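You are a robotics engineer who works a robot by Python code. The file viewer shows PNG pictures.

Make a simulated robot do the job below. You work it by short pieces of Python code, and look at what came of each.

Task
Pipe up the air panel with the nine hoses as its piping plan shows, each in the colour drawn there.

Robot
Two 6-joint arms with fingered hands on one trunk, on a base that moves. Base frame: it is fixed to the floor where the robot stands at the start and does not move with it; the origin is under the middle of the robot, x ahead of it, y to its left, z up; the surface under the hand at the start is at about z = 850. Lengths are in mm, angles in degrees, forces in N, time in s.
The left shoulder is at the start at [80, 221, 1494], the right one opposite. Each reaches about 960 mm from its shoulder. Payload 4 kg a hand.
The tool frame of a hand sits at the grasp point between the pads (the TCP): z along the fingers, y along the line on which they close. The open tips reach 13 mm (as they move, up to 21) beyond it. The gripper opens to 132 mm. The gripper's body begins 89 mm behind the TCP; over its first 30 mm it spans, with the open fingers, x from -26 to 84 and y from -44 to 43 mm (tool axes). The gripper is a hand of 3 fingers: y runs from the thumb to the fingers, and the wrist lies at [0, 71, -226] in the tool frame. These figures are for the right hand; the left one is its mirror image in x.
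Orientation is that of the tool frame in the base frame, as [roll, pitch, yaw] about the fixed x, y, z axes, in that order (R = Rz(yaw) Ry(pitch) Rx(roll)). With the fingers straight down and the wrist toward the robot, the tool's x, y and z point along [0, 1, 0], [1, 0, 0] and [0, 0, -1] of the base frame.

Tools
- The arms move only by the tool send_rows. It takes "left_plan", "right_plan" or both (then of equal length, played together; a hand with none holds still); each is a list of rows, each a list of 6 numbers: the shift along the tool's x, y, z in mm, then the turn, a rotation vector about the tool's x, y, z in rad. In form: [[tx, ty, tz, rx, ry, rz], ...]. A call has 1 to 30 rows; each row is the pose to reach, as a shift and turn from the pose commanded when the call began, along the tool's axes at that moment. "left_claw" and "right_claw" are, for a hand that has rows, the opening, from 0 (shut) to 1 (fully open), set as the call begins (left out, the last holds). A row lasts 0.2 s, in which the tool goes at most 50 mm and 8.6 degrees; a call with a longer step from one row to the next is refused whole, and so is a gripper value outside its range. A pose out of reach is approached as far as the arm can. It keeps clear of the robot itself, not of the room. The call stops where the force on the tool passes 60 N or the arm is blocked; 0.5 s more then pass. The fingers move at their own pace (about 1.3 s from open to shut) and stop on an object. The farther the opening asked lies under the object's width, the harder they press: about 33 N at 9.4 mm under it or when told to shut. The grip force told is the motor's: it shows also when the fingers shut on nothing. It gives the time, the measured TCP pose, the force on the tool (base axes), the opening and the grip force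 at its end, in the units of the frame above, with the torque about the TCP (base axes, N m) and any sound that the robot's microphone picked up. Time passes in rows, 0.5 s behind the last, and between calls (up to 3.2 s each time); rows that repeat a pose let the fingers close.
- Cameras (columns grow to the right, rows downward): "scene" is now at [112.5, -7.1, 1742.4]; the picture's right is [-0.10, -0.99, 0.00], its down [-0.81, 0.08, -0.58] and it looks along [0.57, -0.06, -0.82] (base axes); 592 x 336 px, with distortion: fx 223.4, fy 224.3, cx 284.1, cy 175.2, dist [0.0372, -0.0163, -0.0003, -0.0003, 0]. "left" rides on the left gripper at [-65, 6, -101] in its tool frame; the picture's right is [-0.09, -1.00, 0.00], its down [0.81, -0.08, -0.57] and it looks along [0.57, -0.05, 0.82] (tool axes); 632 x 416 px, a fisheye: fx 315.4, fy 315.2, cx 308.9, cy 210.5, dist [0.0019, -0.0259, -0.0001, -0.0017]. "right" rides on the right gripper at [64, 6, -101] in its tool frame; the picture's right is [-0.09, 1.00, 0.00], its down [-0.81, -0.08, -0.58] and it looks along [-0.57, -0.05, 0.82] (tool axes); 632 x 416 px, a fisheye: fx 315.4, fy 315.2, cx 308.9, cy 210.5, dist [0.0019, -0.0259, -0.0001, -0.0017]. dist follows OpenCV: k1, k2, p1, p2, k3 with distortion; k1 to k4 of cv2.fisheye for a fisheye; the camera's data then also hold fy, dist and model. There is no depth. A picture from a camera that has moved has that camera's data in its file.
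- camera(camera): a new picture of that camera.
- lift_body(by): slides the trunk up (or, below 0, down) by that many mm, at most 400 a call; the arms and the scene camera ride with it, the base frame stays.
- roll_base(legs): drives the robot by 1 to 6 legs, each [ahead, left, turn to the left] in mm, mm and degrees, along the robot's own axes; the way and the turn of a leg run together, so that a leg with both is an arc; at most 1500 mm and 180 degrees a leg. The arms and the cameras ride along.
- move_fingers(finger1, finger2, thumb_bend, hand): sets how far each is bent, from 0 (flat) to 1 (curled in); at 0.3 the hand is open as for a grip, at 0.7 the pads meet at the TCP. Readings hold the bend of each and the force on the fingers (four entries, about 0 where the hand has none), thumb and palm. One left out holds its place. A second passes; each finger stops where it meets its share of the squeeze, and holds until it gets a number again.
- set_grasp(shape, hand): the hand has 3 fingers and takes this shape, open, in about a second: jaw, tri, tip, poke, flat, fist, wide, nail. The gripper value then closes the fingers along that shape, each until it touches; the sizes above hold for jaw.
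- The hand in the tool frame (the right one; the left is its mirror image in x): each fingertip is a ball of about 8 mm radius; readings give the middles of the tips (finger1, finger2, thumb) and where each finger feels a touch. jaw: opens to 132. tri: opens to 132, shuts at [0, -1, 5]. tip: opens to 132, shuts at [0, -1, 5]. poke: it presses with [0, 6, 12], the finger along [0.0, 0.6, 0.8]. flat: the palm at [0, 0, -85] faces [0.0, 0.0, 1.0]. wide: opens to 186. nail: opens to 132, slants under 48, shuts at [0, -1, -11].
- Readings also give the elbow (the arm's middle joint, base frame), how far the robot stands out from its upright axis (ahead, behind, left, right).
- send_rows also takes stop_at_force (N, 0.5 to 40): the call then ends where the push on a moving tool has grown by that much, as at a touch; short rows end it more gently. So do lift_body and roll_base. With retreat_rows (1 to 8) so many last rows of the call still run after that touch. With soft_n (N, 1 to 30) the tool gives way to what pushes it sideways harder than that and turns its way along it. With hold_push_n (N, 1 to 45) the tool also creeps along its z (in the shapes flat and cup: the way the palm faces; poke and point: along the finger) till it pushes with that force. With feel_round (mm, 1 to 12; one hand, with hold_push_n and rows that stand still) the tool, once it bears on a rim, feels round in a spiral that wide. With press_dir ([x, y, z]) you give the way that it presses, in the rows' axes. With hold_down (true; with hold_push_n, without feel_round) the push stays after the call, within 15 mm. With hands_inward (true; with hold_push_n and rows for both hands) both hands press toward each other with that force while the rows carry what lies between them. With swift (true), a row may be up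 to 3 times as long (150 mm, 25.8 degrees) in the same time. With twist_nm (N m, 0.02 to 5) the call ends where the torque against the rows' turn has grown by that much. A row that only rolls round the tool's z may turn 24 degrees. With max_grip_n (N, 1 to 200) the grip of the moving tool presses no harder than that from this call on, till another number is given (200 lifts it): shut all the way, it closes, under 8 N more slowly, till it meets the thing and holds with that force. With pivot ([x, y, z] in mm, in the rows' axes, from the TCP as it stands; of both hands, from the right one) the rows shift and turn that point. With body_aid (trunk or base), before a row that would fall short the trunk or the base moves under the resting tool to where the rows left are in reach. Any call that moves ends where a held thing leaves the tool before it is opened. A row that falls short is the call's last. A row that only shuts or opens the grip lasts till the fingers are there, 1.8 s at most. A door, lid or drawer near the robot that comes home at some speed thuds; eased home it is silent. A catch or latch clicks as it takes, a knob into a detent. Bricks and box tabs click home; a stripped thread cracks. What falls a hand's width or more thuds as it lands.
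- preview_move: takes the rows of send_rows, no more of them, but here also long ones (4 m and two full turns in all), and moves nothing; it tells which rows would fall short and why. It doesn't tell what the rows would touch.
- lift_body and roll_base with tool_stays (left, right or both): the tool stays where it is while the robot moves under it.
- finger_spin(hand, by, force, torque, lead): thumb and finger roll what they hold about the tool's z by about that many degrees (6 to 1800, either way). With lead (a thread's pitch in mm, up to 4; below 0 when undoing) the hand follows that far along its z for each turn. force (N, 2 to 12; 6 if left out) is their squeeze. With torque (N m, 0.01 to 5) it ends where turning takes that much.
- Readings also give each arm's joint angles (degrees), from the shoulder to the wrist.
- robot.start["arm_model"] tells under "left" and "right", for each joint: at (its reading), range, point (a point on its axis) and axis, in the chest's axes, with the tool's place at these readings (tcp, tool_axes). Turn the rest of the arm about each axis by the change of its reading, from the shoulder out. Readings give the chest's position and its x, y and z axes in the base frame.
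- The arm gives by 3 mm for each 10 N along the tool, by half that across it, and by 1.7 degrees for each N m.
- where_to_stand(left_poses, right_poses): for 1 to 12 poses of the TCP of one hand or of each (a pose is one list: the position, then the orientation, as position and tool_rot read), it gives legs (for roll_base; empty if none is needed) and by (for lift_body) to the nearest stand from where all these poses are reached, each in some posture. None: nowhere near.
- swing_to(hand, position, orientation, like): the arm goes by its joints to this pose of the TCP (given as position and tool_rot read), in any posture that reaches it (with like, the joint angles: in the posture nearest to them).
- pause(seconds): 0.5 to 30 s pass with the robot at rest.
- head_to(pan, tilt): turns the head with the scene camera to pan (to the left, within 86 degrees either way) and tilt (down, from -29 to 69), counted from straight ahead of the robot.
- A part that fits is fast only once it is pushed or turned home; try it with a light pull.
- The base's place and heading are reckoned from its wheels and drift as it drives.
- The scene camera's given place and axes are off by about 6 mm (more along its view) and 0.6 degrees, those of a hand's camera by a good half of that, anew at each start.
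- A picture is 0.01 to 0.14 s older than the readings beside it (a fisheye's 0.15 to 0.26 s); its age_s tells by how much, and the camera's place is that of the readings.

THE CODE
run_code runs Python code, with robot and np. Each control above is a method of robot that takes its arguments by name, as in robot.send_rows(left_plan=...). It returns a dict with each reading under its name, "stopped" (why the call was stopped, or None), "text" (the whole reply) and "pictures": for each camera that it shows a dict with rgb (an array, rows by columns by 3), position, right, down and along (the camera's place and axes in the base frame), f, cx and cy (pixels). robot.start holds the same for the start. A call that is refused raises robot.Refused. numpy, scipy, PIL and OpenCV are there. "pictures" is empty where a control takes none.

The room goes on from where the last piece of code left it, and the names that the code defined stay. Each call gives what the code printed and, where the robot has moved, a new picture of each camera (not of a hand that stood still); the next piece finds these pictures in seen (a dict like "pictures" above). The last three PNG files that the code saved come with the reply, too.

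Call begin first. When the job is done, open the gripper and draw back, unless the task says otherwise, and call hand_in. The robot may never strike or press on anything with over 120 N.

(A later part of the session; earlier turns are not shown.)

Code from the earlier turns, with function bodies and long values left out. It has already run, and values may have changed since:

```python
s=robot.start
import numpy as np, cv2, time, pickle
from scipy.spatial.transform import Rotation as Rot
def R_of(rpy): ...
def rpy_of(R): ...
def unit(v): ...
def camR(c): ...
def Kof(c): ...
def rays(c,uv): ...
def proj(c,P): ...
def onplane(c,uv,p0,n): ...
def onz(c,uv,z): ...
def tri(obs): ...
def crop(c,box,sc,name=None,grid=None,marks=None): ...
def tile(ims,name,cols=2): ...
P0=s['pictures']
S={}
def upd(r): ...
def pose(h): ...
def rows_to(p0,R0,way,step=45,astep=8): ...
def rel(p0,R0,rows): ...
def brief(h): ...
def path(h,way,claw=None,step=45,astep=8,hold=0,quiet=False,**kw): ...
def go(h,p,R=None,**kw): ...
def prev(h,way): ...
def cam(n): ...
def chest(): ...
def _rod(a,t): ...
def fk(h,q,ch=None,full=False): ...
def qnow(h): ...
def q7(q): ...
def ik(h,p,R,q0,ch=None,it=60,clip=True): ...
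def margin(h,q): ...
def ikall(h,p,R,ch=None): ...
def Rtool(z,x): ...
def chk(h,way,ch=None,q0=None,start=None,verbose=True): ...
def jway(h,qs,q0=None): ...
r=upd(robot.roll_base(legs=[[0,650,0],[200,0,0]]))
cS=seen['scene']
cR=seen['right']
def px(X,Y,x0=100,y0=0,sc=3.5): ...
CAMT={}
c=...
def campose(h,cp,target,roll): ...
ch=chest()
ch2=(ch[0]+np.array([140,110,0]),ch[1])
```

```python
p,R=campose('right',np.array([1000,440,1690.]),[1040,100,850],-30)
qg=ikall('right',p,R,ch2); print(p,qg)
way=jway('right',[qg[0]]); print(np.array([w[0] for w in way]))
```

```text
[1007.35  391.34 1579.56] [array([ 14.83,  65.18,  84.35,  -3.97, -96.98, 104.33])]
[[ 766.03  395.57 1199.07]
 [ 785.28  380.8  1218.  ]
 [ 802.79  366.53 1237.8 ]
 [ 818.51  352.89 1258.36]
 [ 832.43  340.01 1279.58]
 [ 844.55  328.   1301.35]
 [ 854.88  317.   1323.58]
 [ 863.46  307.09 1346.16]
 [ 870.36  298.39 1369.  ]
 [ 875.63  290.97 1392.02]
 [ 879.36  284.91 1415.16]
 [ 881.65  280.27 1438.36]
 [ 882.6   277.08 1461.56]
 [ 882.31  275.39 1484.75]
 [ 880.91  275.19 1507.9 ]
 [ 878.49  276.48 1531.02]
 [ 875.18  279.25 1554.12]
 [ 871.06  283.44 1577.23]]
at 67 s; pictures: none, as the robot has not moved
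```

```python
r=upd(robot.roll_base(legs=[[-120,90,0]])); print(r['stopped'],S['robot x, y, heading'])
path('right',jway('right',[qg[0]]),claw=0.1)
d=p-pose('right')[0]; hd=np.radians(S['robot x, y, heading'][2])
a=d[0]*np.cos(hd)+d[1]*np.sin(hd); l=-d[0]*np.sin(hd)+d[1]*np.cos(hd); print(d,a,l,S['right_elbow'])
```

```text
None [-53.4, 768.6, 6.6]
right p=[ 744.3  354.6 1577.8] rot=[155.2 -51.  -32.6] F=[-0.2 -0.3 -0.5] w=14.0 g=0.1 q=[ 15  65   0  85  -4 -97 104] stop=None
[263.05  36.74   1.76] 265.53208078515195 6.263983698031758 [399.5, 508.7, 1446.4]
at 74 s; pictures: scene, right, left
```

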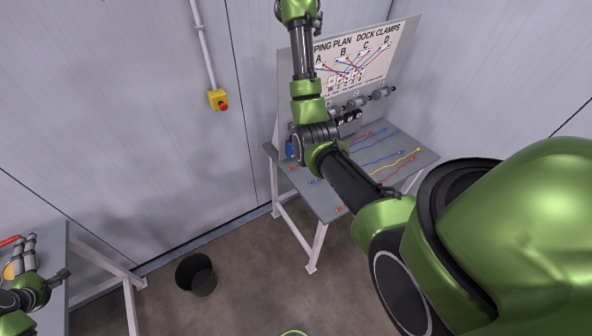

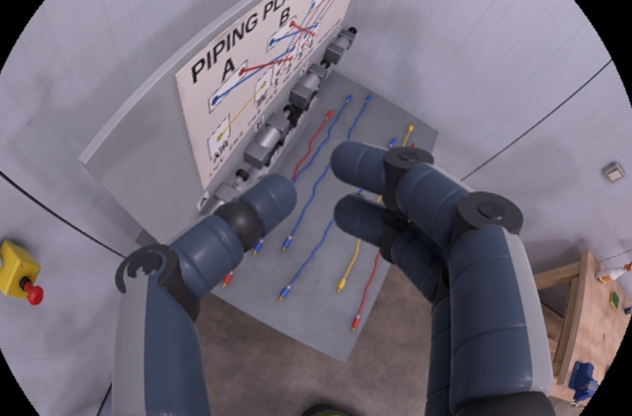

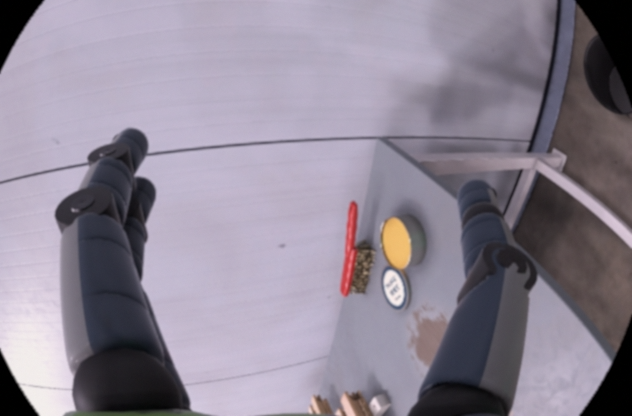

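```python
go('right',pose('right')[0],claw=0.6)
r=upd(robot.roll_base(legs=[[265,0,0]])); print(r['stopped'],S['robot x, y, heading'],brief('right'))
c=cam('right'); crop(c,(0,0,632,416),2.2,'a.png')
```

```text
right p=[ 744.5  354.3 1577.6] rot=[155.1 -51.2 -32.4] F=[ 0.7  0.3 -1.1] w=77.8 g=0.1 q=[ 15  65   0  85  -4 -97 104] stop=None
None [213.0, 799.0, 6.4] right p=[1013.9  388.7 1575.6] rot=[154.9 -51.1 -32.3] F=[ 0.7 -0.7  0. ] w=78.5 g=0.2 q=[ 15  65   0  86  -4 -98 104] stop=None
at 77 s; pictures: scene, right, left, a.png
```

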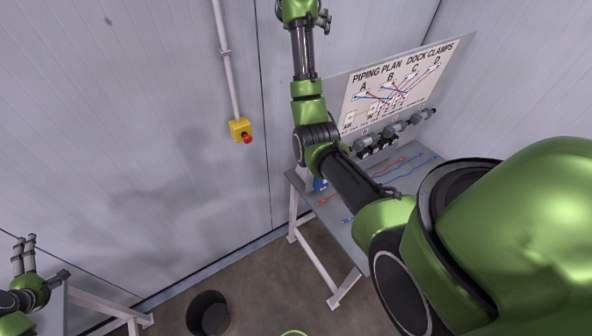

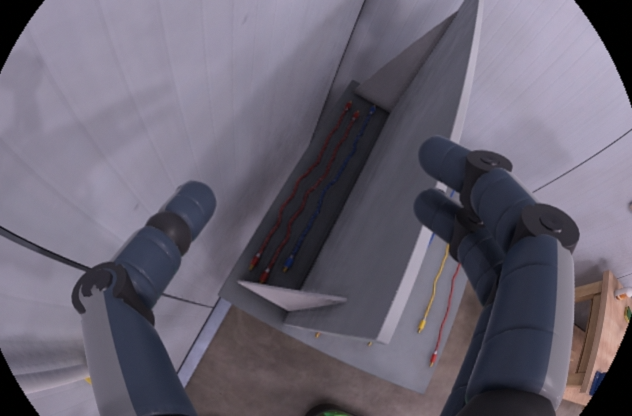

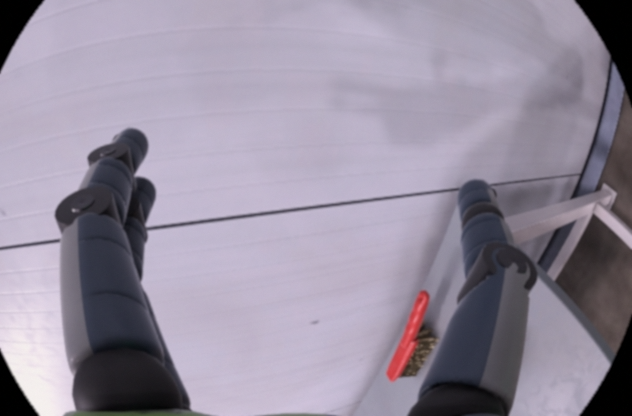

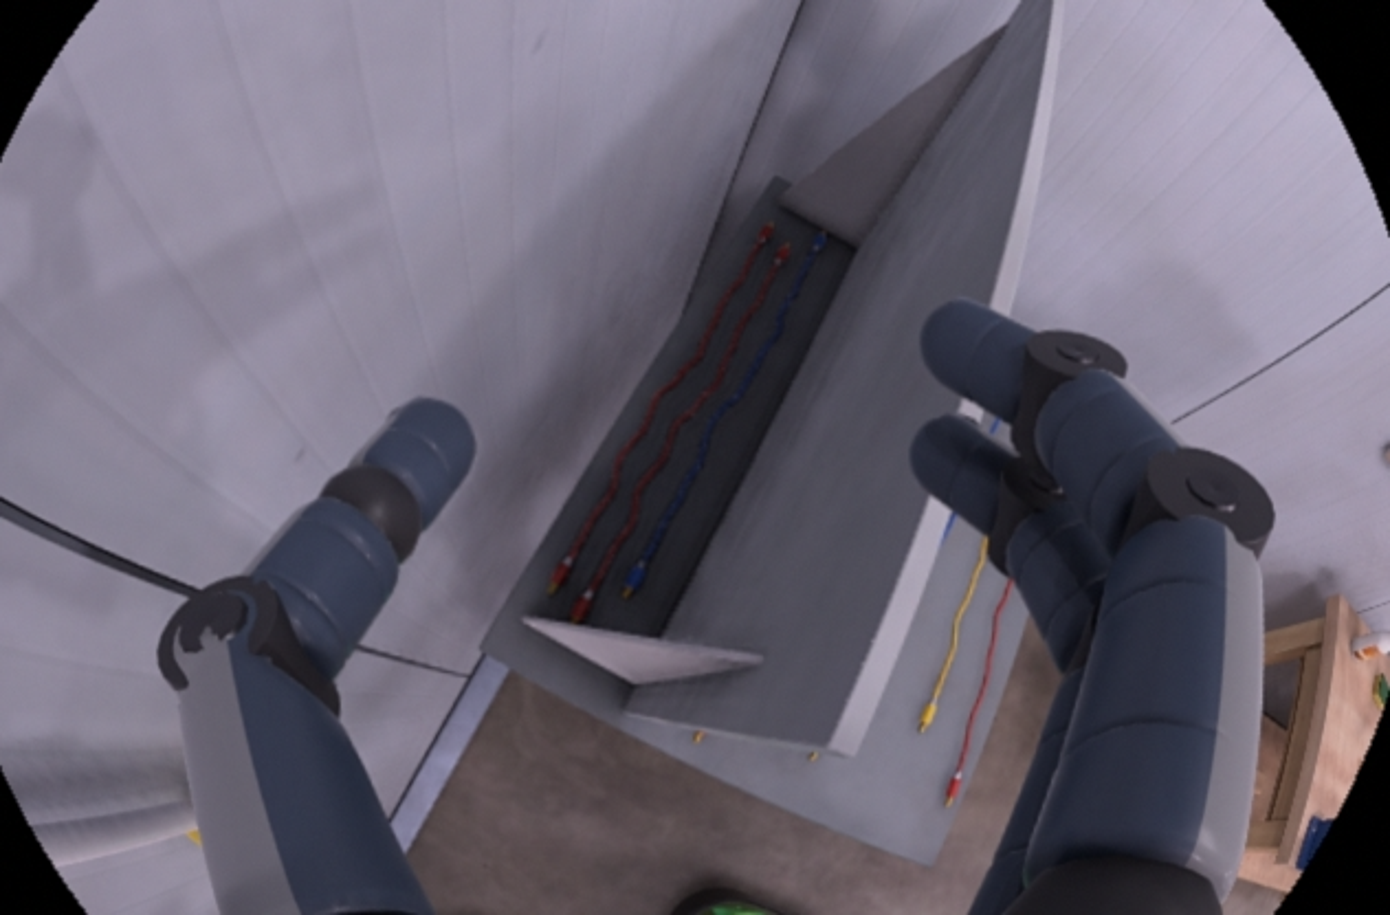

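```python
cA=c
p,R=pose('right')
go('right',p+[10,110,0],R); cB=cam('right')
def bright(c,g=0.6): 
    d=dict(c); d['rgb']=(255*(c['rgb']/255.)**g).astype(np.uint8); return d
crop(bright(cA),(190,50,430,370),4,'a.png',grid=20)
crop(bright(cB),(190,0,430,320),4,'b.png',grid=20)
```

```text
right p=[1022.   499.2 1577.1] rot=[155.2 -51.3 -32.5] F=[0.7 0.5 1.5] w=78.5 g=0.0 q=[  4  65   0  84 -13 -97 110] stop=None
at 78 s; pictures: scene, right, a.png, b.png
```

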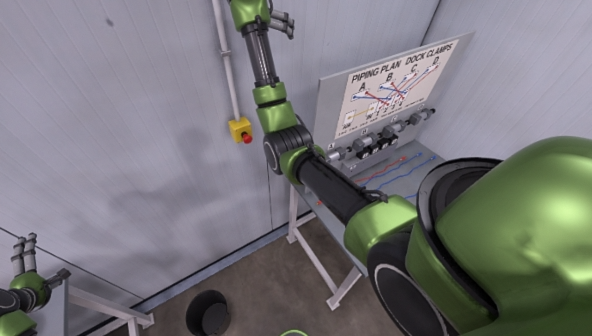

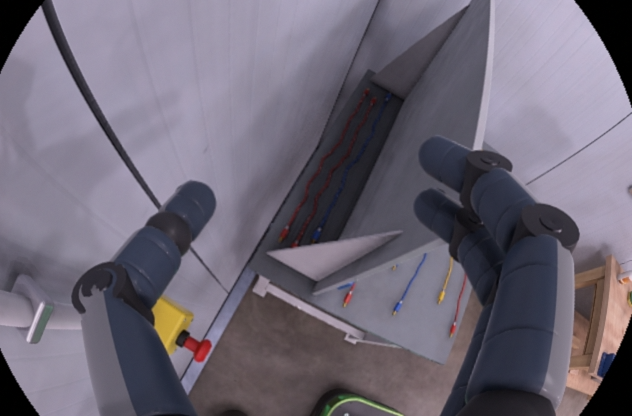

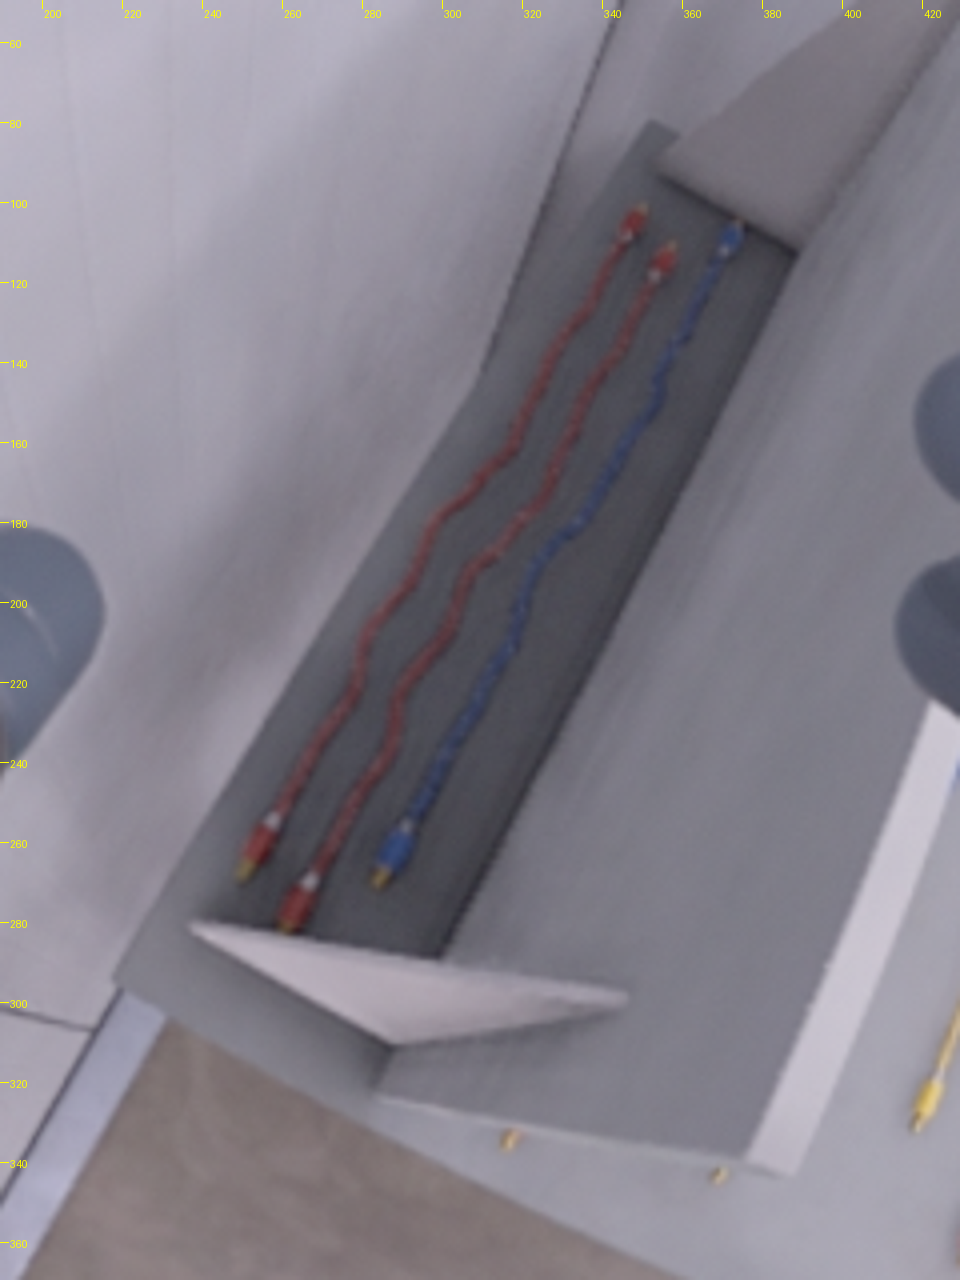

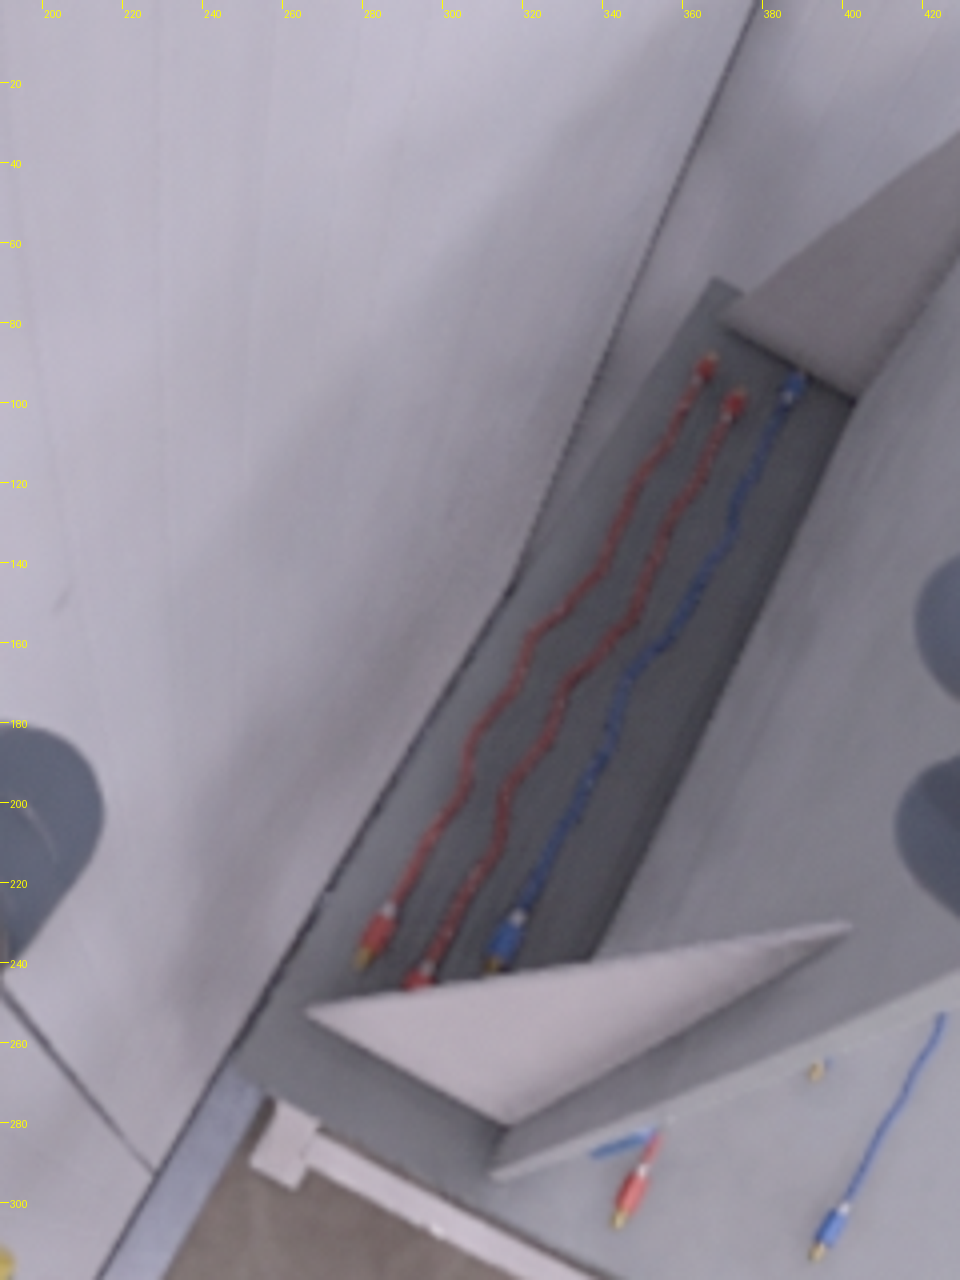

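```python
def pa(X,Y): return px(X,Y,190,50,4)
def pb(X,Y): return px(X,Y,190,0,4)
pts={'gus_back':((190,928),(305,1013)),'gus_front':((392,1044),(508,1123)),'gus_top':((628,998),(852,925)),'tab_bl':((113,978),(230,1052)),
 'tab_br':((652,120),(716,277)),'gusR_back':((655,170),(722,322)),'gusR_front':((798,252),(857,400)),'red1':((272,822),(388,912)),'red2':((310,880),(427,970)),'blue':((407,828),(519,918)),'pan_bl':((376,1098),(492,1172))}
G={}
for k,(a,b) in pts.items():
    P,e=tri([(cA,pa(*a)),(cB,pb(*b))]); G[k]=P; print(k,P,e,onz(cA,[pa(*a)],850)[0],onz(cB,[pb(*b)],850)[0])
print('wall seam',tri([(cA,pa(0,1010)),(cB,pb(0,985))]))
print('floor wall',onz(cB,[pb(153,1175),pb(100,1275)],90),onz(cA,[pa(90,1030),pa(0,1190)],90))
```

```text
gus_back [1079.46  380.92  854.92] [0.93, 0.9] [1082.32  380.29  850.  ] [1077.43  380.25  850.  ]
gus_front [930.16 366.68 884.81] [1.5, 1.45] [930.72 363.09 850.  ] [922.54 359.26 850.  ]
gus_top [ 927.44  361.7  1354.23] [3.44, 3.06] [815.24 244.98 850.  ] [784.63  78.47 850.  ]
tab_bl [1097.54  438.04  890.47] [0.12, 0.11] [1102.44  438.04  850.  ] [1101.43  432.45  850.  ]
tab_br [1197.99 -398.87  884.57] [0.76, 0.72] [1209.17 -436.45  850.  ] [1202.94 -438.15  850.  ]
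gusR_back [1163.08 -339.71  891.55] [0.86, 0.81] [1174.42 -381.81  850.  ] [1167.66 -384.63  850.  ]
gusR_front [1020.9  -356.93  891.49] [0.97, 0.91] [1025.09 -399.52  850.  ] [1017.74 -403.11  850.  ]
red1 [1076.15  294.82  874.89] [1.4, 1.35] [1081.99  289.84  850.  ] [1074.3   287.68  850.  ]
red2 [1032.88  310.1   870.61] [1.83, 1.76] [1038.33  306.07  850.  ] [1028.54  304.93  850.  ]
blue [1002.78  247.07  886.37] [1.6, 1.53] [1006.86  237.72  850.  ] [997.93 234.05 850.  ]
pan_bl [920.44 400.97 892.24] [1.08, 1.04] [918.62 398.7  850.  ] [912.58 393.4  850.  ]
wall seam (array([1113.4 ,  496.15, 1233.41]), [25.54, 25.37])
floor wall [[1162.43  512.26   90.  ]
 [1139.74  654.54   90.  ]] [[1172.54  508.76   90.  ]
 [1142.06  744.42   90.  ]]
at 78 s; pictures: none, as the robot has not moved
```

```python
upd(robot.head_to(pan=0,tilt=69)); cH1=cam('scene')
upd(robot.head_to(pan=0,tilt=35)); cH2=cam('scene')
crop(cH1,(130,60,430,300),4.5,'a.png',grid=20)
crop(cB,(0,230,632,416),2.5,'b.png',grid=20)
crop(cH2,(100,0,500,336),3.5,'c.png',grid=20)
print(S['robot x, y, heading'])
```

```text
[213.0, 799.0, 6.4]
at 81 s; pictures: scene, a.png, b.png, c.png
```

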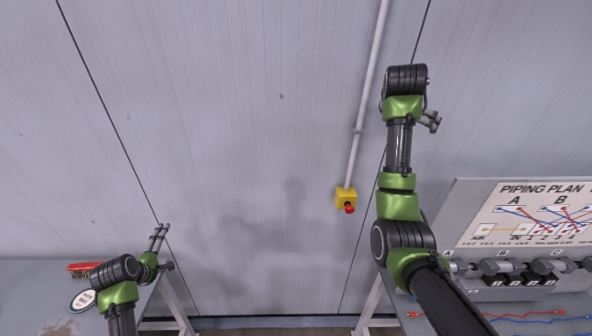

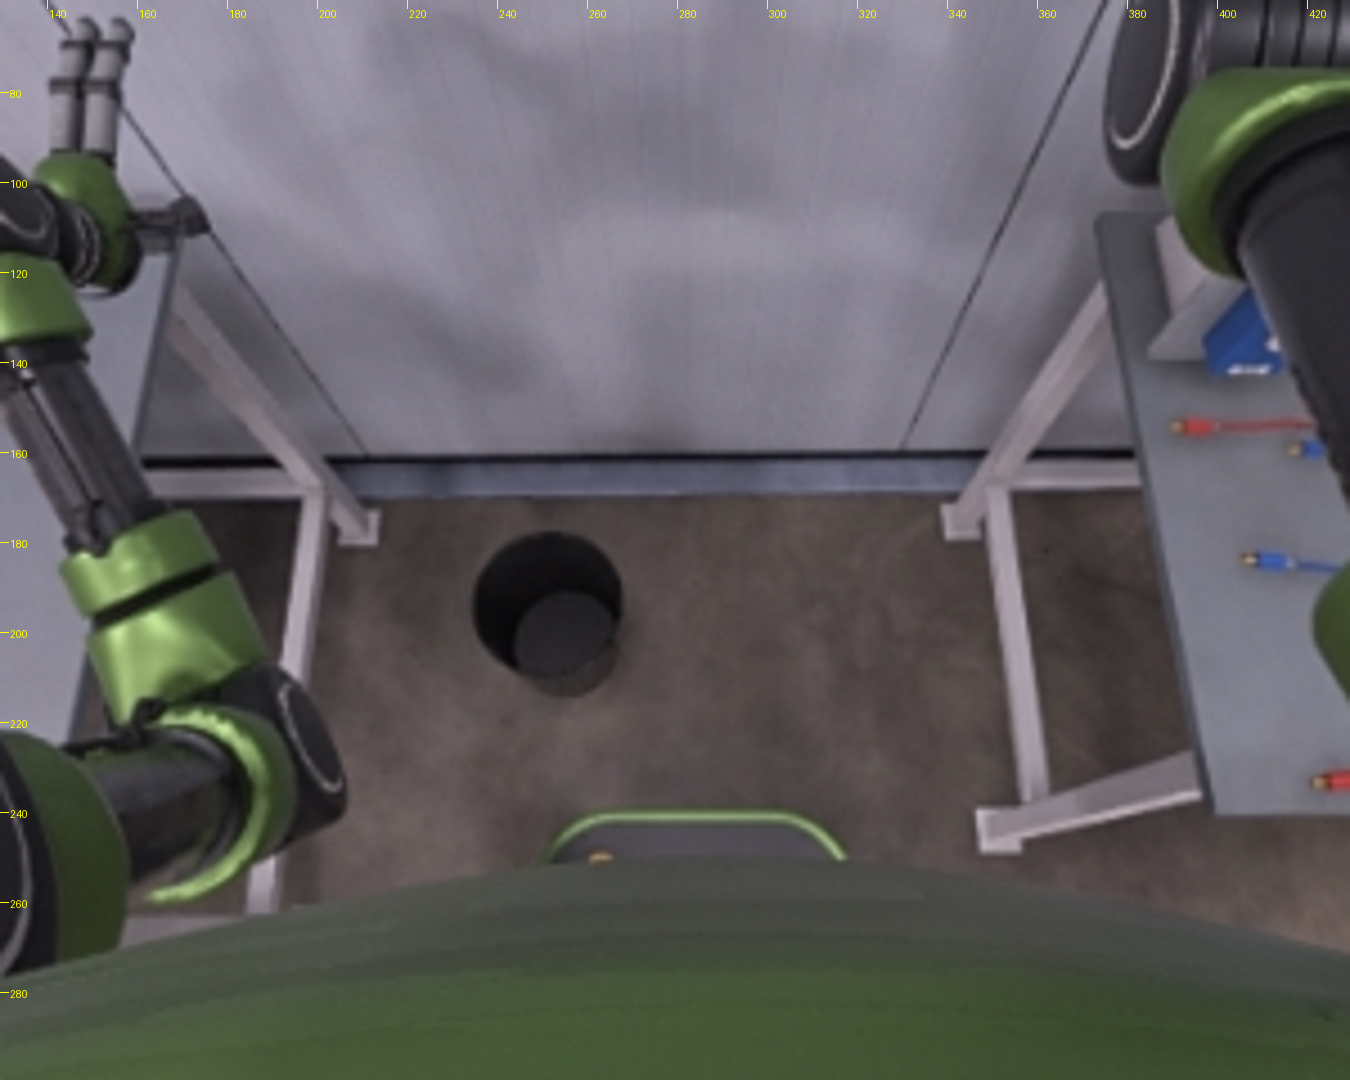

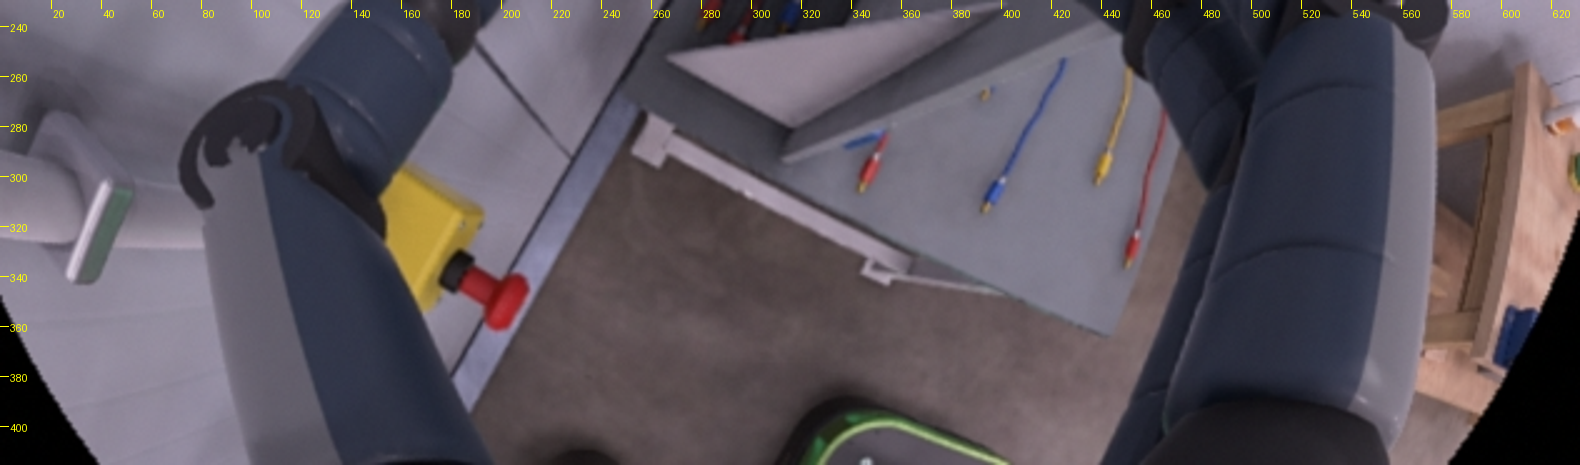

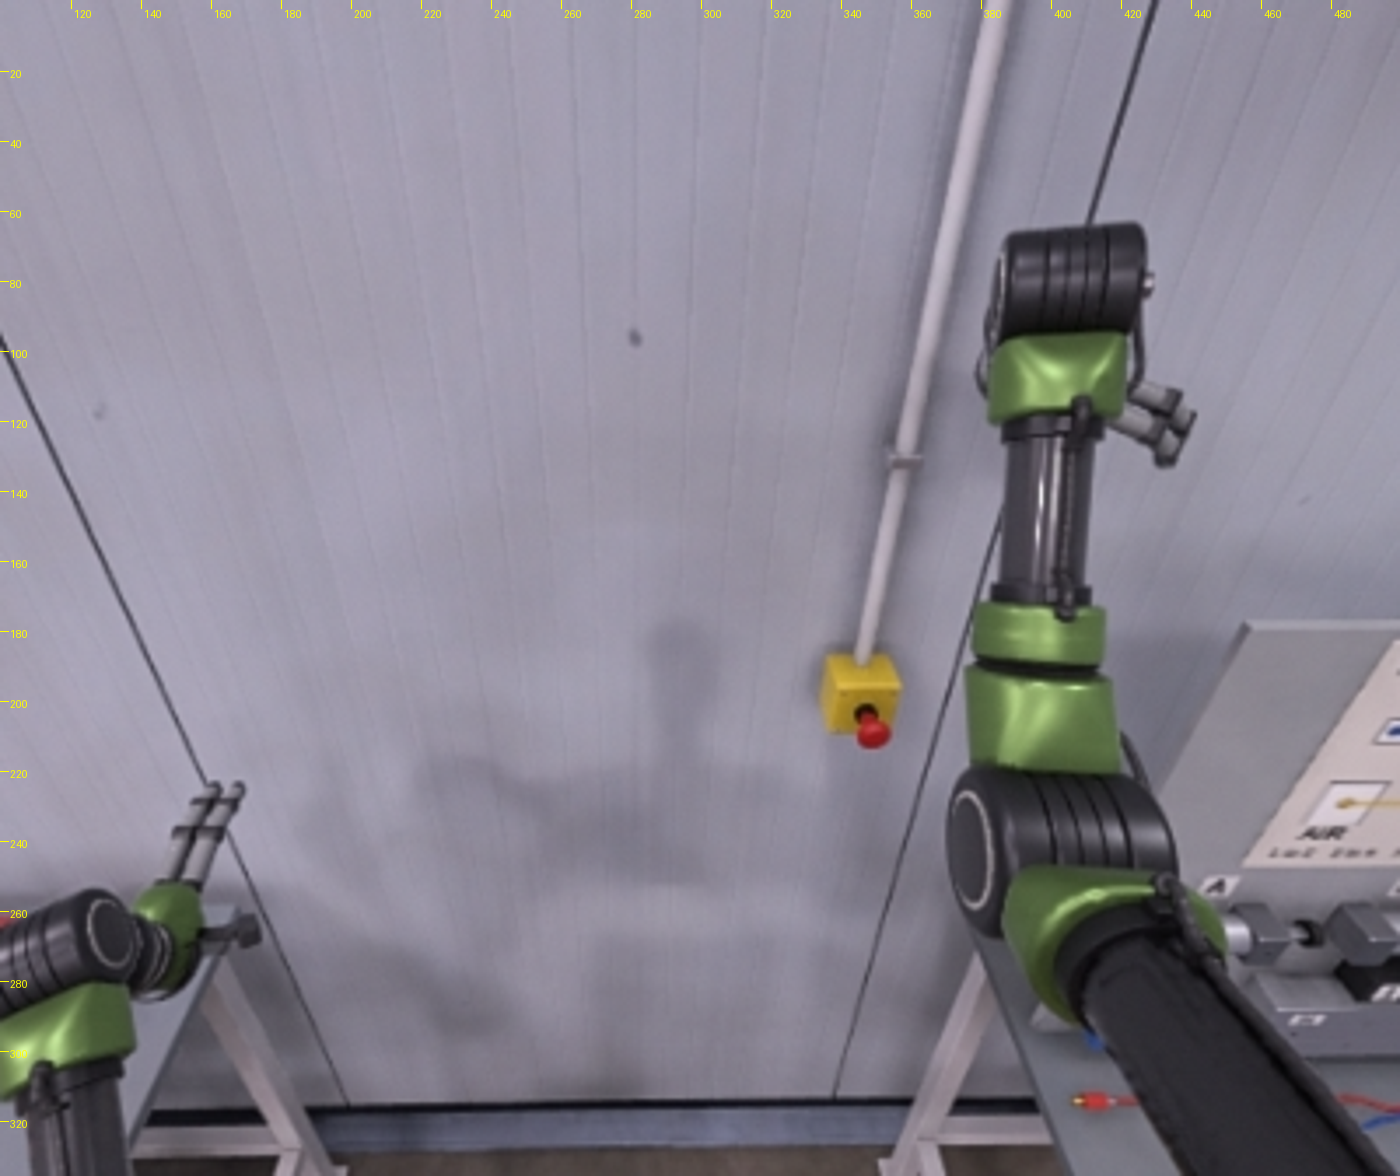

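```python
ANG=7.0
def PF(): 
    a=np.radians(ANG); return np.array([[np.cos(a),-np.sin(a),0],[np.sin(a),np.cos(a),0],[0,0,1]])
def topan(P): return np.array(P,float)@PF()
def frompan(P): return np.array(P,float)@PF().T
def p1(X,Y): return px(X,Y,130,60,4.5)
def p2(X,Y): return px(X,Y,0,230,2.5)
def p3(X,Y): return px(X,Y,100,0,3.5)
print('wall floor',topan(onz(cH1,[p1(400,497),p1(900,492)],0)))
print('feet',topan(onz(cH1,[p1(943,505),p1(943,540),p1(977,812),p1(980,853),p1(378,545)],0)))
print('table',topan(onz(cH1,[p1(1095,215),p1(1215,815),p1(1148,360),p1(1160,228)],850)))
print('bin bottom',topan(onz(cH1,[p1(515,640),p1(615,630),p1(565,592),p1(570,697)],0)))
for z in(250,300,350): print('bin top',z,topan(onz(cH1,[p1(473,605),p1(622,600),p1(550,532)],z)))
print('estop',[ (topan(P),e) for P,e in [tri([(cB,p2(508,300)),(cH2,p3(873,733))]),tri([(cB,p2(482,213)),(cH2,p3(900,687))]),tri([(cB,p2(408,165)),(cH2,p3(893,655))]),tri([(cB,p2(100,230)),(cH2,p3(905,462))])]])
print('gus top',topan(G['gus_top']))
print('robot',topan([213,799,0]))
c0=P0['scene']
for z in (200,300,400): print('base',z,onz(c0,[(240,335),(326,335),(283,308)],z))
# arm sizes
p,R,pts,axs=fk('right',qnow('right'),full=True)
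for nm,P,w in(('wrist',pts[4],145/3.5),('forearm',(pts[4]*0.6+pts[2]*0.4),87/3.5),('green',pts[3],135/3.5),('elbow',pts[2],200/3.5)):
    dep=(P-cH2['position'])@cH2['along']; print(nm,w*dep/223.4,proj(cH2,P))
```

```text
wall floor [[1151.37 1337.8     0.  ]
 [1157.22  368.31    0.  ]]
feet [[1129.65  287.57    0.  ]
 [1057.97  294.28    0.  ]
 [ 561.02  283.5     0.  ]
 [ 494.47  285.8     0.  ]
 [1053.22 1369.42    0.  ]]
table [[1141.45  309.22  850.  ]
 [ 483.32  298.16  850.  ]
 [ 952.94  279.58  850.  ]
 [1122.74  238.7   850.  ]]
bin bottom [[ 867.12 1098.84    0.  ]
 [ 884.85  915.73    0.  ]
 [ 958.27 1011.04    0.  ]
 [ 761.79  993.61    0.  ]]
bin top 250 [[ 860.28 1123.86  250.  ]
 [ 867.21  885.45  250.  ]
 [ 984.12 1006.64  250.  ]]
bin top 300 [[ 845.52 1112.47  300.  ]
 [ 852.23  881.72  300.  ]
 [ 965.37  999.02  300.  ]]
bin top 350 [[ 830.75 1101.07  350.  ]
 [ 837.24  878.    350.  ]
 [ 946.62  991.39  350.  ]]
estop [(array([1107.99,  499.32, 1206.51]), [0.28, 0.11]), (array([1143.32,  461.55, 1244.53]), [2.97, 1.09]), (array([1190.1 ,  460.23, 1255.86]), [2.52, 0.89]), (array([1183.15,  500.51, 1513.83]), [0.19, 0.04])]
gus top [ 964.6   245.98 1354.23]
robot [308.79 767.09   0.  ]
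base 200 [[ 141.47  235.59  200.  ]
 [  93.54 -240.87  200.  ]
 [ 243.99  -14.81  200.  ]]
base 300 [[ 139.59  219.86  300.  ]
 [  94.77 -225.71  300.  ]
 [ 235.46  -14.31  300.  ]]
base 400 [[ 137.71  204.13  400.  ]
 [  96.   -210.55  400.  ]
 [ 226.94  -13.81  400.  ]]
wrist 90.82371758667935 [[402.63  84.85]]
forearm 54.05010216069827 [[400.74 148.54]]
green 87.81808745054919 [[394.39 191.64]]
elbow 122.72163120398683 [[398.74 245.61]]
at 81 s; pictures: none, as the robot has not moved
```

```python
ims=[]
for sh in('tip','tri','nail','jaw'):
    r=upd(robot.set_grasp(shape=sh,hand='left'))
    for cl in(0.25,0.11):
        go('left',pose('left')[0],claw=cl,hold=4,quiet=True)
        print(sh,cl,S['left_grip_width'],S['left_fingertips'],S['left_bend'])
    ims.append(cam('left')['rgb'])
tile(ims,'a.png')
```

```text
tip 0.25 32.3 [[-11.5, 24.9, 5.9], [12.0, 25.5, 4.3], [0.2, -25.3, 4.0]] [0.6, 0.6, 0.6]
tip 0.11 14.8 [[-12.1, 14.8, 4.7], [11.9, 14.9, 5.2], [-0.2, -16.0, 3.5]] [0.65, 0.65, 0.65]
tri 0.25 31.9 [[-11.4, 23.4, 5.0], [12.2, 23.5, 4.8], [0.3, -26.4, 4.1]] [0.6, 0.6, 0.6]
tri 0.11 13.4 [[-12.5, 14.9, 4.3], [12.8, 14.9, 4.9], [0.2, -16.7, 4.0]] [0.66, 0.66, 0.66]
nail 0.25 32.7 [[-11.9, 24.4, -11.2], [12.3, 24.1, -11.2], [-0.2, -25.4, -12.2]] [0.65, 0.65, 0.48]
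nail 0.11 14.7 [[-12.5, 14.9, -10.9], [11.9, 15.4, -10.0], [0.1, -16.6, -11.1]] [0.71, 0.71, 0.51]
jaw 0.25 33.4 [[-12.0, 23.7, 5.3], [12.3, 24.2, 5.7], [-0.6, -24.8, 4.1]] [0.6, 0.6, 0.6]
jaw 0.11 14.2 [[-12.6, 14.6, 4.7], [11.2, 15.3, 3.9], [-0.3, -15.1, 3.9]] [0.66, 0.66, 0.66]
at 103 s; pictures: scene, left, a.png
```

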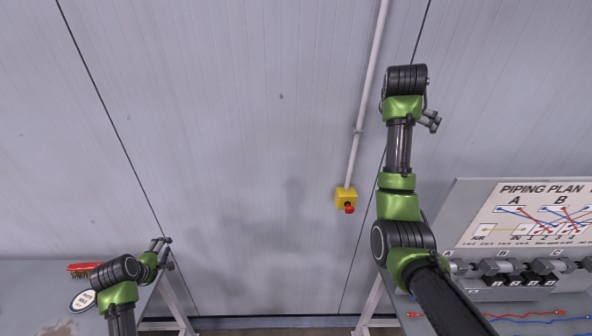

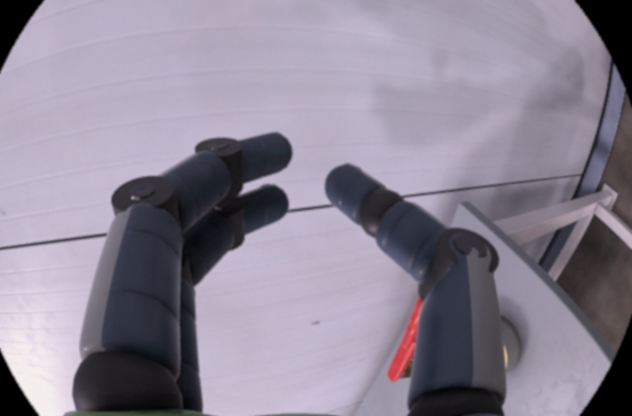

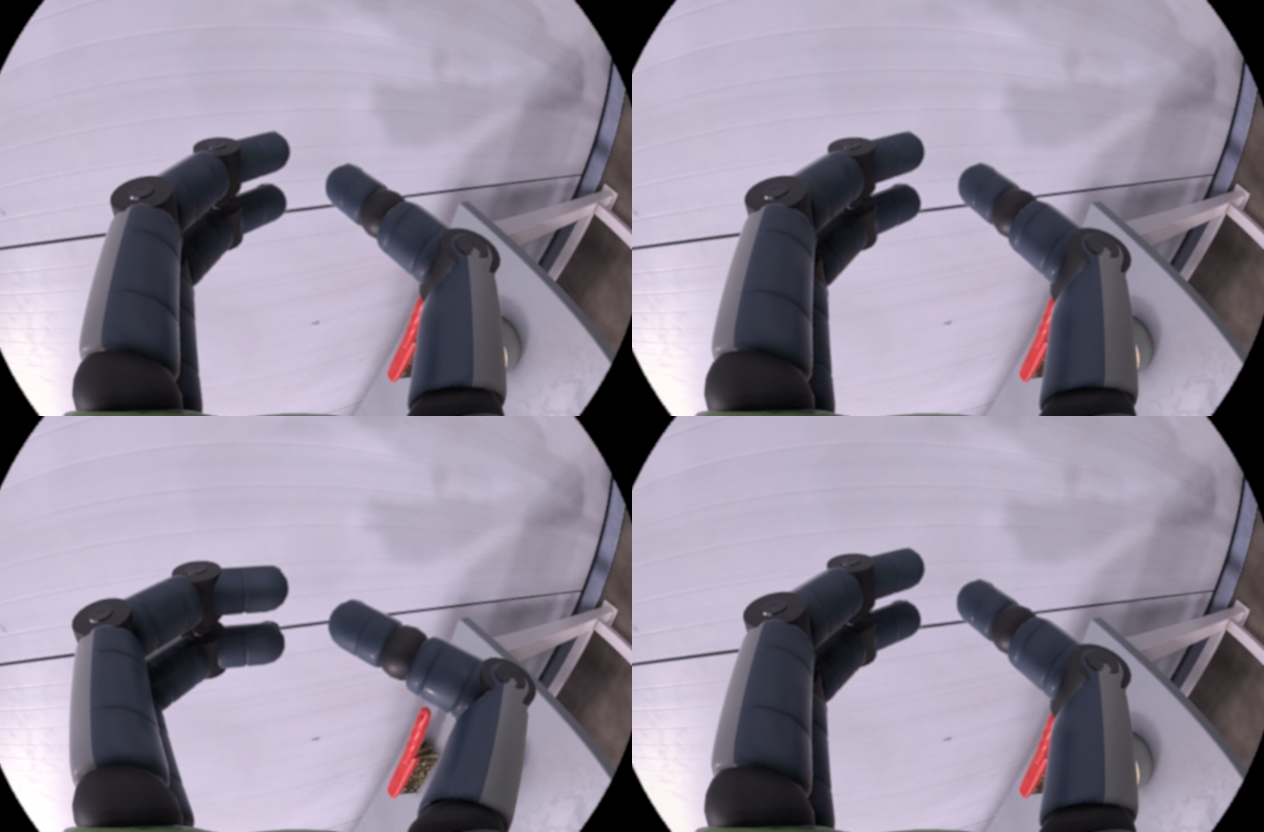

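```python
def toolcam(h,c):
    d=dict(c); d['position']=CAMT[h][0]; Rc=CAMT[h][1]; d['right'],d['down'],d['along']=Rc[:,0],Rc[:,1],Rc[:,2]; return d
tc=toolcam('left',seen['left'])
print(onplane(tc,[(272,150),(218,148),(140,192),(125,365),(110,300)],[-20,0,0],[1,0,0]))
print(onplane(tc,[(345,185),(380,210),(470,245),(455,400)],[-8,0,0],[1,0,0]))
print(proj(tc,S['left_fingertips']))
upd(robot.head_to(pan=35,tilt=50)); c=cam('scene')
p,R,pts,axs=fk('left',qnow('left'),full=True)
T=lambda v: p+R@np.array(v,float)
marks=proj(c,[T(v) for v in [(0,0,0),(0,0,-100),(0,0,-130),(-65,6,-101),(-84,6,-101),(0,71,-226)]]+list(pts[2:]))
u,v=marks[1]; crop(c,(u-70,v-60,u+70,v+80),7,'a.png',marks=marks)
```

```text
[[-20.    15.3   -4.71]
 [-20.    33.69  -5.63]
 [-20.    48.8  -35.49]
 [-20.    31.47 -83.44]
 [-20.    39.48 -71.43]]
[[ -8.   -11.26  -3.48]
 [ -8.   -21.64 -17.81]
 [ -8.   -49.43 -33.45]
 [ -8.   -27.21 -82.42]]
[[275.76 157.8 ]
 [271.83 210.95]
 [349.8  193.03]]
at 104 s; pictures: scene, a.png
```

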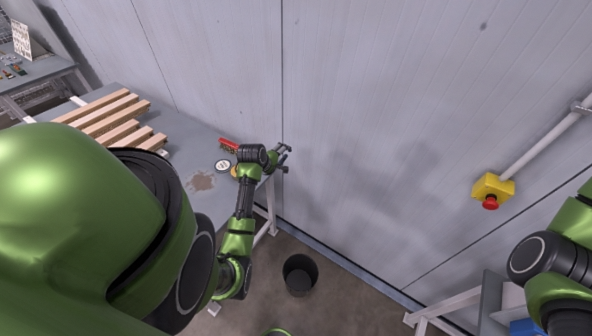

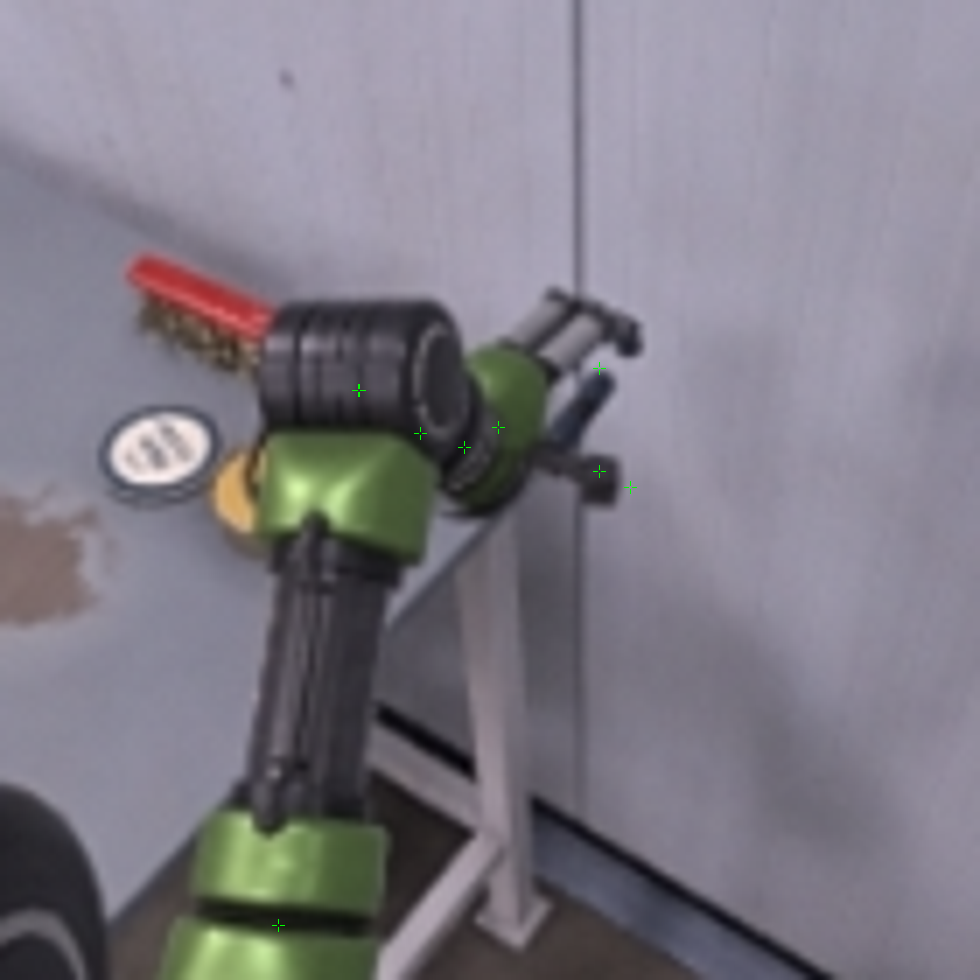

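```python
for h in('left','right'):
    p,R,pts,axs=fk(h,np.zeros(6),(np.zeros(3),np.eye(3)),True); print(h,p,'\n',R,'\n',pts,'\n',axs)
```

```text
left [ 168.63  220.67 -934.38] 
 [[ 0.    0.76  0.65]
 [ 1.   -0.    0.  ]
 [ 0.    0.65 -0.76]] 
 [[  73.7   220.5   104.1 ]
 [  74.1   220.5     0.5 ]
 [ 113.48  220.52 -374.39]
 [  76.06  220.54 -483.97]
 [  76.91  220.59 -716.54]
 [  77.2   220.58 -786.51]] 
 [[-0. -0.  1.]
 [ 0. -1. -0.]
 [ 0. -1. -0.]
 [-0. -0.  1.]
 [-0. -1. -0.]
 [-0. -0.  1.]]
right [ 168.56 -220.91 -934.58] 
 [[-0.    0.76  0.65]
 [ 1.   -0.    0.  ]
 [ 0.    0.65 -0.76]] 
 [[  73.7  -221.2   104.  ]
 [  74.1  -221.2     0.4 ]
 [ 113.53 -221.12 -374.48]
 [  76.03 -221.08 -484.06]
 [  76.9  -220.97 -716.66]
 [  77.09 -220.94 -786.6 ]] 
 [[ 0.  0. -1.]
 [ 0. -1. -0.]
 [ 0. -1. -0.]
 [ 0.  0. -1.]
 [ 0. -1. -0.]
 [ 0.  0. -1.]]
at 104 s; pictures: none, as the robot has not moved
```

```python
lib5 = r'''
_Z={}
for h in('left','right'):
    p,R,pts,axs=fk(h,np.zeros(6),(np.zeros(3),np.eye(3)),True)
    _Z[h]=dict(S=pts[1],u=(pts[2]-pts[1])[[0,2]],f=(pts[4]-pts[2])[[0,2]],w=R.T@(pts[4]-p),R0=R,s=1 if h=='left' else -1)
def Rz(a): c,s_=np.cos(a),np.sin(a); return np.array([[c,-s_,0],[s_,c,0],[0,0,1]])
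def Ry(a): c,s_=np.cos(a),np.sin(a); return np.array([[c,0,s_],[0,1,0],[-s_,0,c]])
def Rx(a): c,s_=np.cos(a),np.sin(a); return np.array([[1,0,0],[0,c,-s_],[0,s_,c]])
D2R=np.pi/180
def aik(h,p,R,ch):
    """returns (list of q, elbow, wrist) ; None if too far"""
    z=_Z[h]; cp,cR=ch; sg=z['s']
    W=cR.T@(p+R@z['w']-cp)-z['S']
    az=np.arctan2(W[1],W[0]); r=np.hypot(W[0],W[1]); L=np.hypot(r,W[2])
    a=np.linalg.norm(z['u']); b=np.linalg.norm(z['f'])
    cc=(L*L-a*a-b*b)/(2*a*b)
    if abs(cc)>1: return None
    bend=np.arccos(cc)
    au=np.arctan2(z['u'][0],-z['u'][1]); af=np.arctan2(z['f'][0],-z['f'][1])
    line=np.arctan2(r,-W[2]); up=line-np.arctan2(b*np.sin(bend),a+b*np.cos(bend))
    q2=up-au; q4=bend-(af-au)
    M=(Rz(az)@Ry(-(q2+q4))).T@cR.T@R@z['R0'].T
    out=[]
    for s6 in(1,-1):
        be=s6*np.arccos(np.clip(M[2,2],-1,1))
        al=np.arctan2(s6*M[1,2],s6*M[0,2]); ga=np.arctan2(s6*M[2,1],-s6*M[2,0])
        out.append(np.array([sg*az,q2,q4,sg*al,-be,sg*ga])/D2R)
    E=cp+cR@(z['S']+a*np.array([np.sin(up)*np.cos(az),np.sin(up)*np.sin(az),-np.cos(up)]))
    return out,E,p+R@z['w']
def handspheres(h,w=30):
    sg=1 if h=='right' else -1; o=w/2+8; L=[]
    for x in(-12,12):
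        L+=[(x,o,5,8),(x,o+17,-3,9),(x,(o+17+50+w/10)/2,-19,9),(x,48+w/10,-35,10),(x,44,-52,11),(x,38,-68,11),(x,32,-84,12)]
    L+=[(0,-o,4,8),(0,-o-12,-12,9),(0,-48-w/10,-33,10),(0,-44,-50,11),(0,-37,-67,11),(0,-30,-84,12)]
    L+=[(0,17,-108,28),(0,-17,-108,28),(0,0,-125,32),(sg*68,6,-105,18),(sg*42,6,-108,12)]
    for d in(35,60,85): L.append((0,71-0.643*d,-226+0.766*d,33))
    return np.array(L,float)
_HS={}
def spheres(h,q,ch,w=30):
    p,R,pts,axs=fk(h,q,ch,True)
    if (h,w) not in _HS: _HS[h,w]=handspheres(h,w)
    H=_HS[h,w]; L=[np.c_[p+H[:,:3]@R.T,H[:,3]]]
    Sd,E,F,W=pts[1],pts[2],pts[3],pts[4]; a6=axs[4]; a4=axs[2]; f=unit(W-F)
    l=[np.r_[W+a6*k,40] for k in(-20,0,20)]
    l+=[np.r_[W-f*45+a6*k,32] for k in(-20,20)]
    l+=[np.r_[W-f*d,33] for d in(75,100,125,150,175,200)]
    l+=[np.r_[W-f*d,46] for d in(225,255,285)]
    l+=[np.r_[E+a4*k,52] for k in(-25,25)]
    l+=[np.r_[E+(Sd-E)*k,58] for k in(.15,.3,.45,.6,.8)]+[np.r_[Sd,85]]
    return np.vstack(L+[np.array(l)])
def sdbox(P,lo,hi):
    c=(np.array(lo)+hi)/2; e=(np.array(hi)-lo)/2; d=np.abs(P-c)-e
    return np.linalg.norm(np.maximum(d,0),axis=1)+np.minimum(d.max(1),0)
'''
open('lib5.py','w').write(lib5); exec(lib5)
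for h in('left','right'):
    p,R=fk(h,qnow(h)); print(qnow(h),aik(h,p,R,chest())[0])
EN=dict(wall=1188,pb=964,pl=280,g0=236,g1=247,gb=1123,gt=1354,es=500,esn=1095)
def envdist(Sp,table=True):
    P=Sp[:,:3]; e=EN; D={}
    D['wall']=e['wall']-P[:,0]
    D['panel']=sdbox(P,[e['pb']-14,-580,850],[e['pb'],e['pl'],1473])
    D['parts']=sdbox(P,[e['pb']-85,-560,850],[e['pb'],e['pl']-20,1150])
    nn=unit([e['gt']-850,e['gb']-e['pb']]); dh=(P[:,0]-e['gb'])*nn[0]+(P[:,2]-850)*nn[1]
    d2=np.maximum.reduce([dh,e['pb']-P[:,0],850-P[:,2],P[:,2]-e['gt']]); dt=np.abs(P[:,1]-(e['g0']+e['g1'])/2)-(e['g1']-e['g0'])/2
    D['gusset']=np.hypot(np.maximum(d2,0),np.maximum(dt,0))+np.minimum(np.maximum(d2,dt),0)
    D['estop']=np.minimum(sdbox(P,[e['esn']+40,e['es']-42,1160],[1190,e['es']+42,1256]),sdbox(P,[e['esn'],e['es']-22,1184],[1150,e['es']+22,1228]))-10
    D['conduit']=sdbox(P,[1155,e['es']-20,1250],[1190,e['es']+20,2500])
    tb=sdbox(P,[485,-590,810],[1148,302,850]); tb[Sp[:,3]<9.5]+=50
    D['table']=tb
    return {k:(v-Sp[:,3]) for k,v in D.items()}
def chest_at(n,t,hd,z): 
    Rb=Rz(hd*D2R); return np.array([n,t,z])+Rb@[5,0,0],Rb
_bp=np.array([(x,y) for x in np.linspace(-290,260,12) for y in(-240,240)]+[(x,y) for x in(-290,260) for y in np.linspace(-240,240,10)],float)
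_bp=np.array([ (b if not(abs(b[1])>160 and (b[0]>180 or b[0]<-210)) else (lambda c: c+80*unit(b-c))(np.array([180 if b[0]>0 else -210,160*np.sign(b[1])]))) for b in _bp])
def baseclear(n,t,hd):
    B=_bp@Rz(hd*D2R)[:2,:2].T+[n,t]
    return min((1155-B[:,0]).min(),(np.hypot(B[:,0]-860,B[:,1]-1000)-120).min(),sdbox(np.c_[B,0*B[:,0]],[490,220,-500],[1135,292,500]).min(),sdbox(np.c_[B,0*B[:,0]],[250,1360,-500],[1135,1450,500]).min())
TG={'red1':topan([1078,289,857])+[0,17,0],'red2':topan([1033,305,857])+[0,17,0],'blue':topan([1002,236,857])+[0,17,0]}
print(TG)
```

```text
[ 28.    8.6 107.7  13.8 -88.4 -25.1] [array([ 27.94,   8.58, 107.7 ,  13.76, -88.37, -25.05]), array([  27.94,    8.58,  107.7 , -166.24,   88.37,  154.95])]
[  3.5  65.4  84.  -13.  -97.4 110.2] [array([  3.51,  65.39,  84.02, -12.75, -97.13, 110.3 ]), array([  3.51,  65.39,  84.02, 167.25,  97.13, -69.7 ])]
{'red1': array([1105.18,  172.47,  857.  ]), 'red2': array([1062.47,  193.84,  857.  ]), 'blue': array([1023.29,  129.13,  857.  ])}
at 104 s; pictures: none, as the robot has not moved
```

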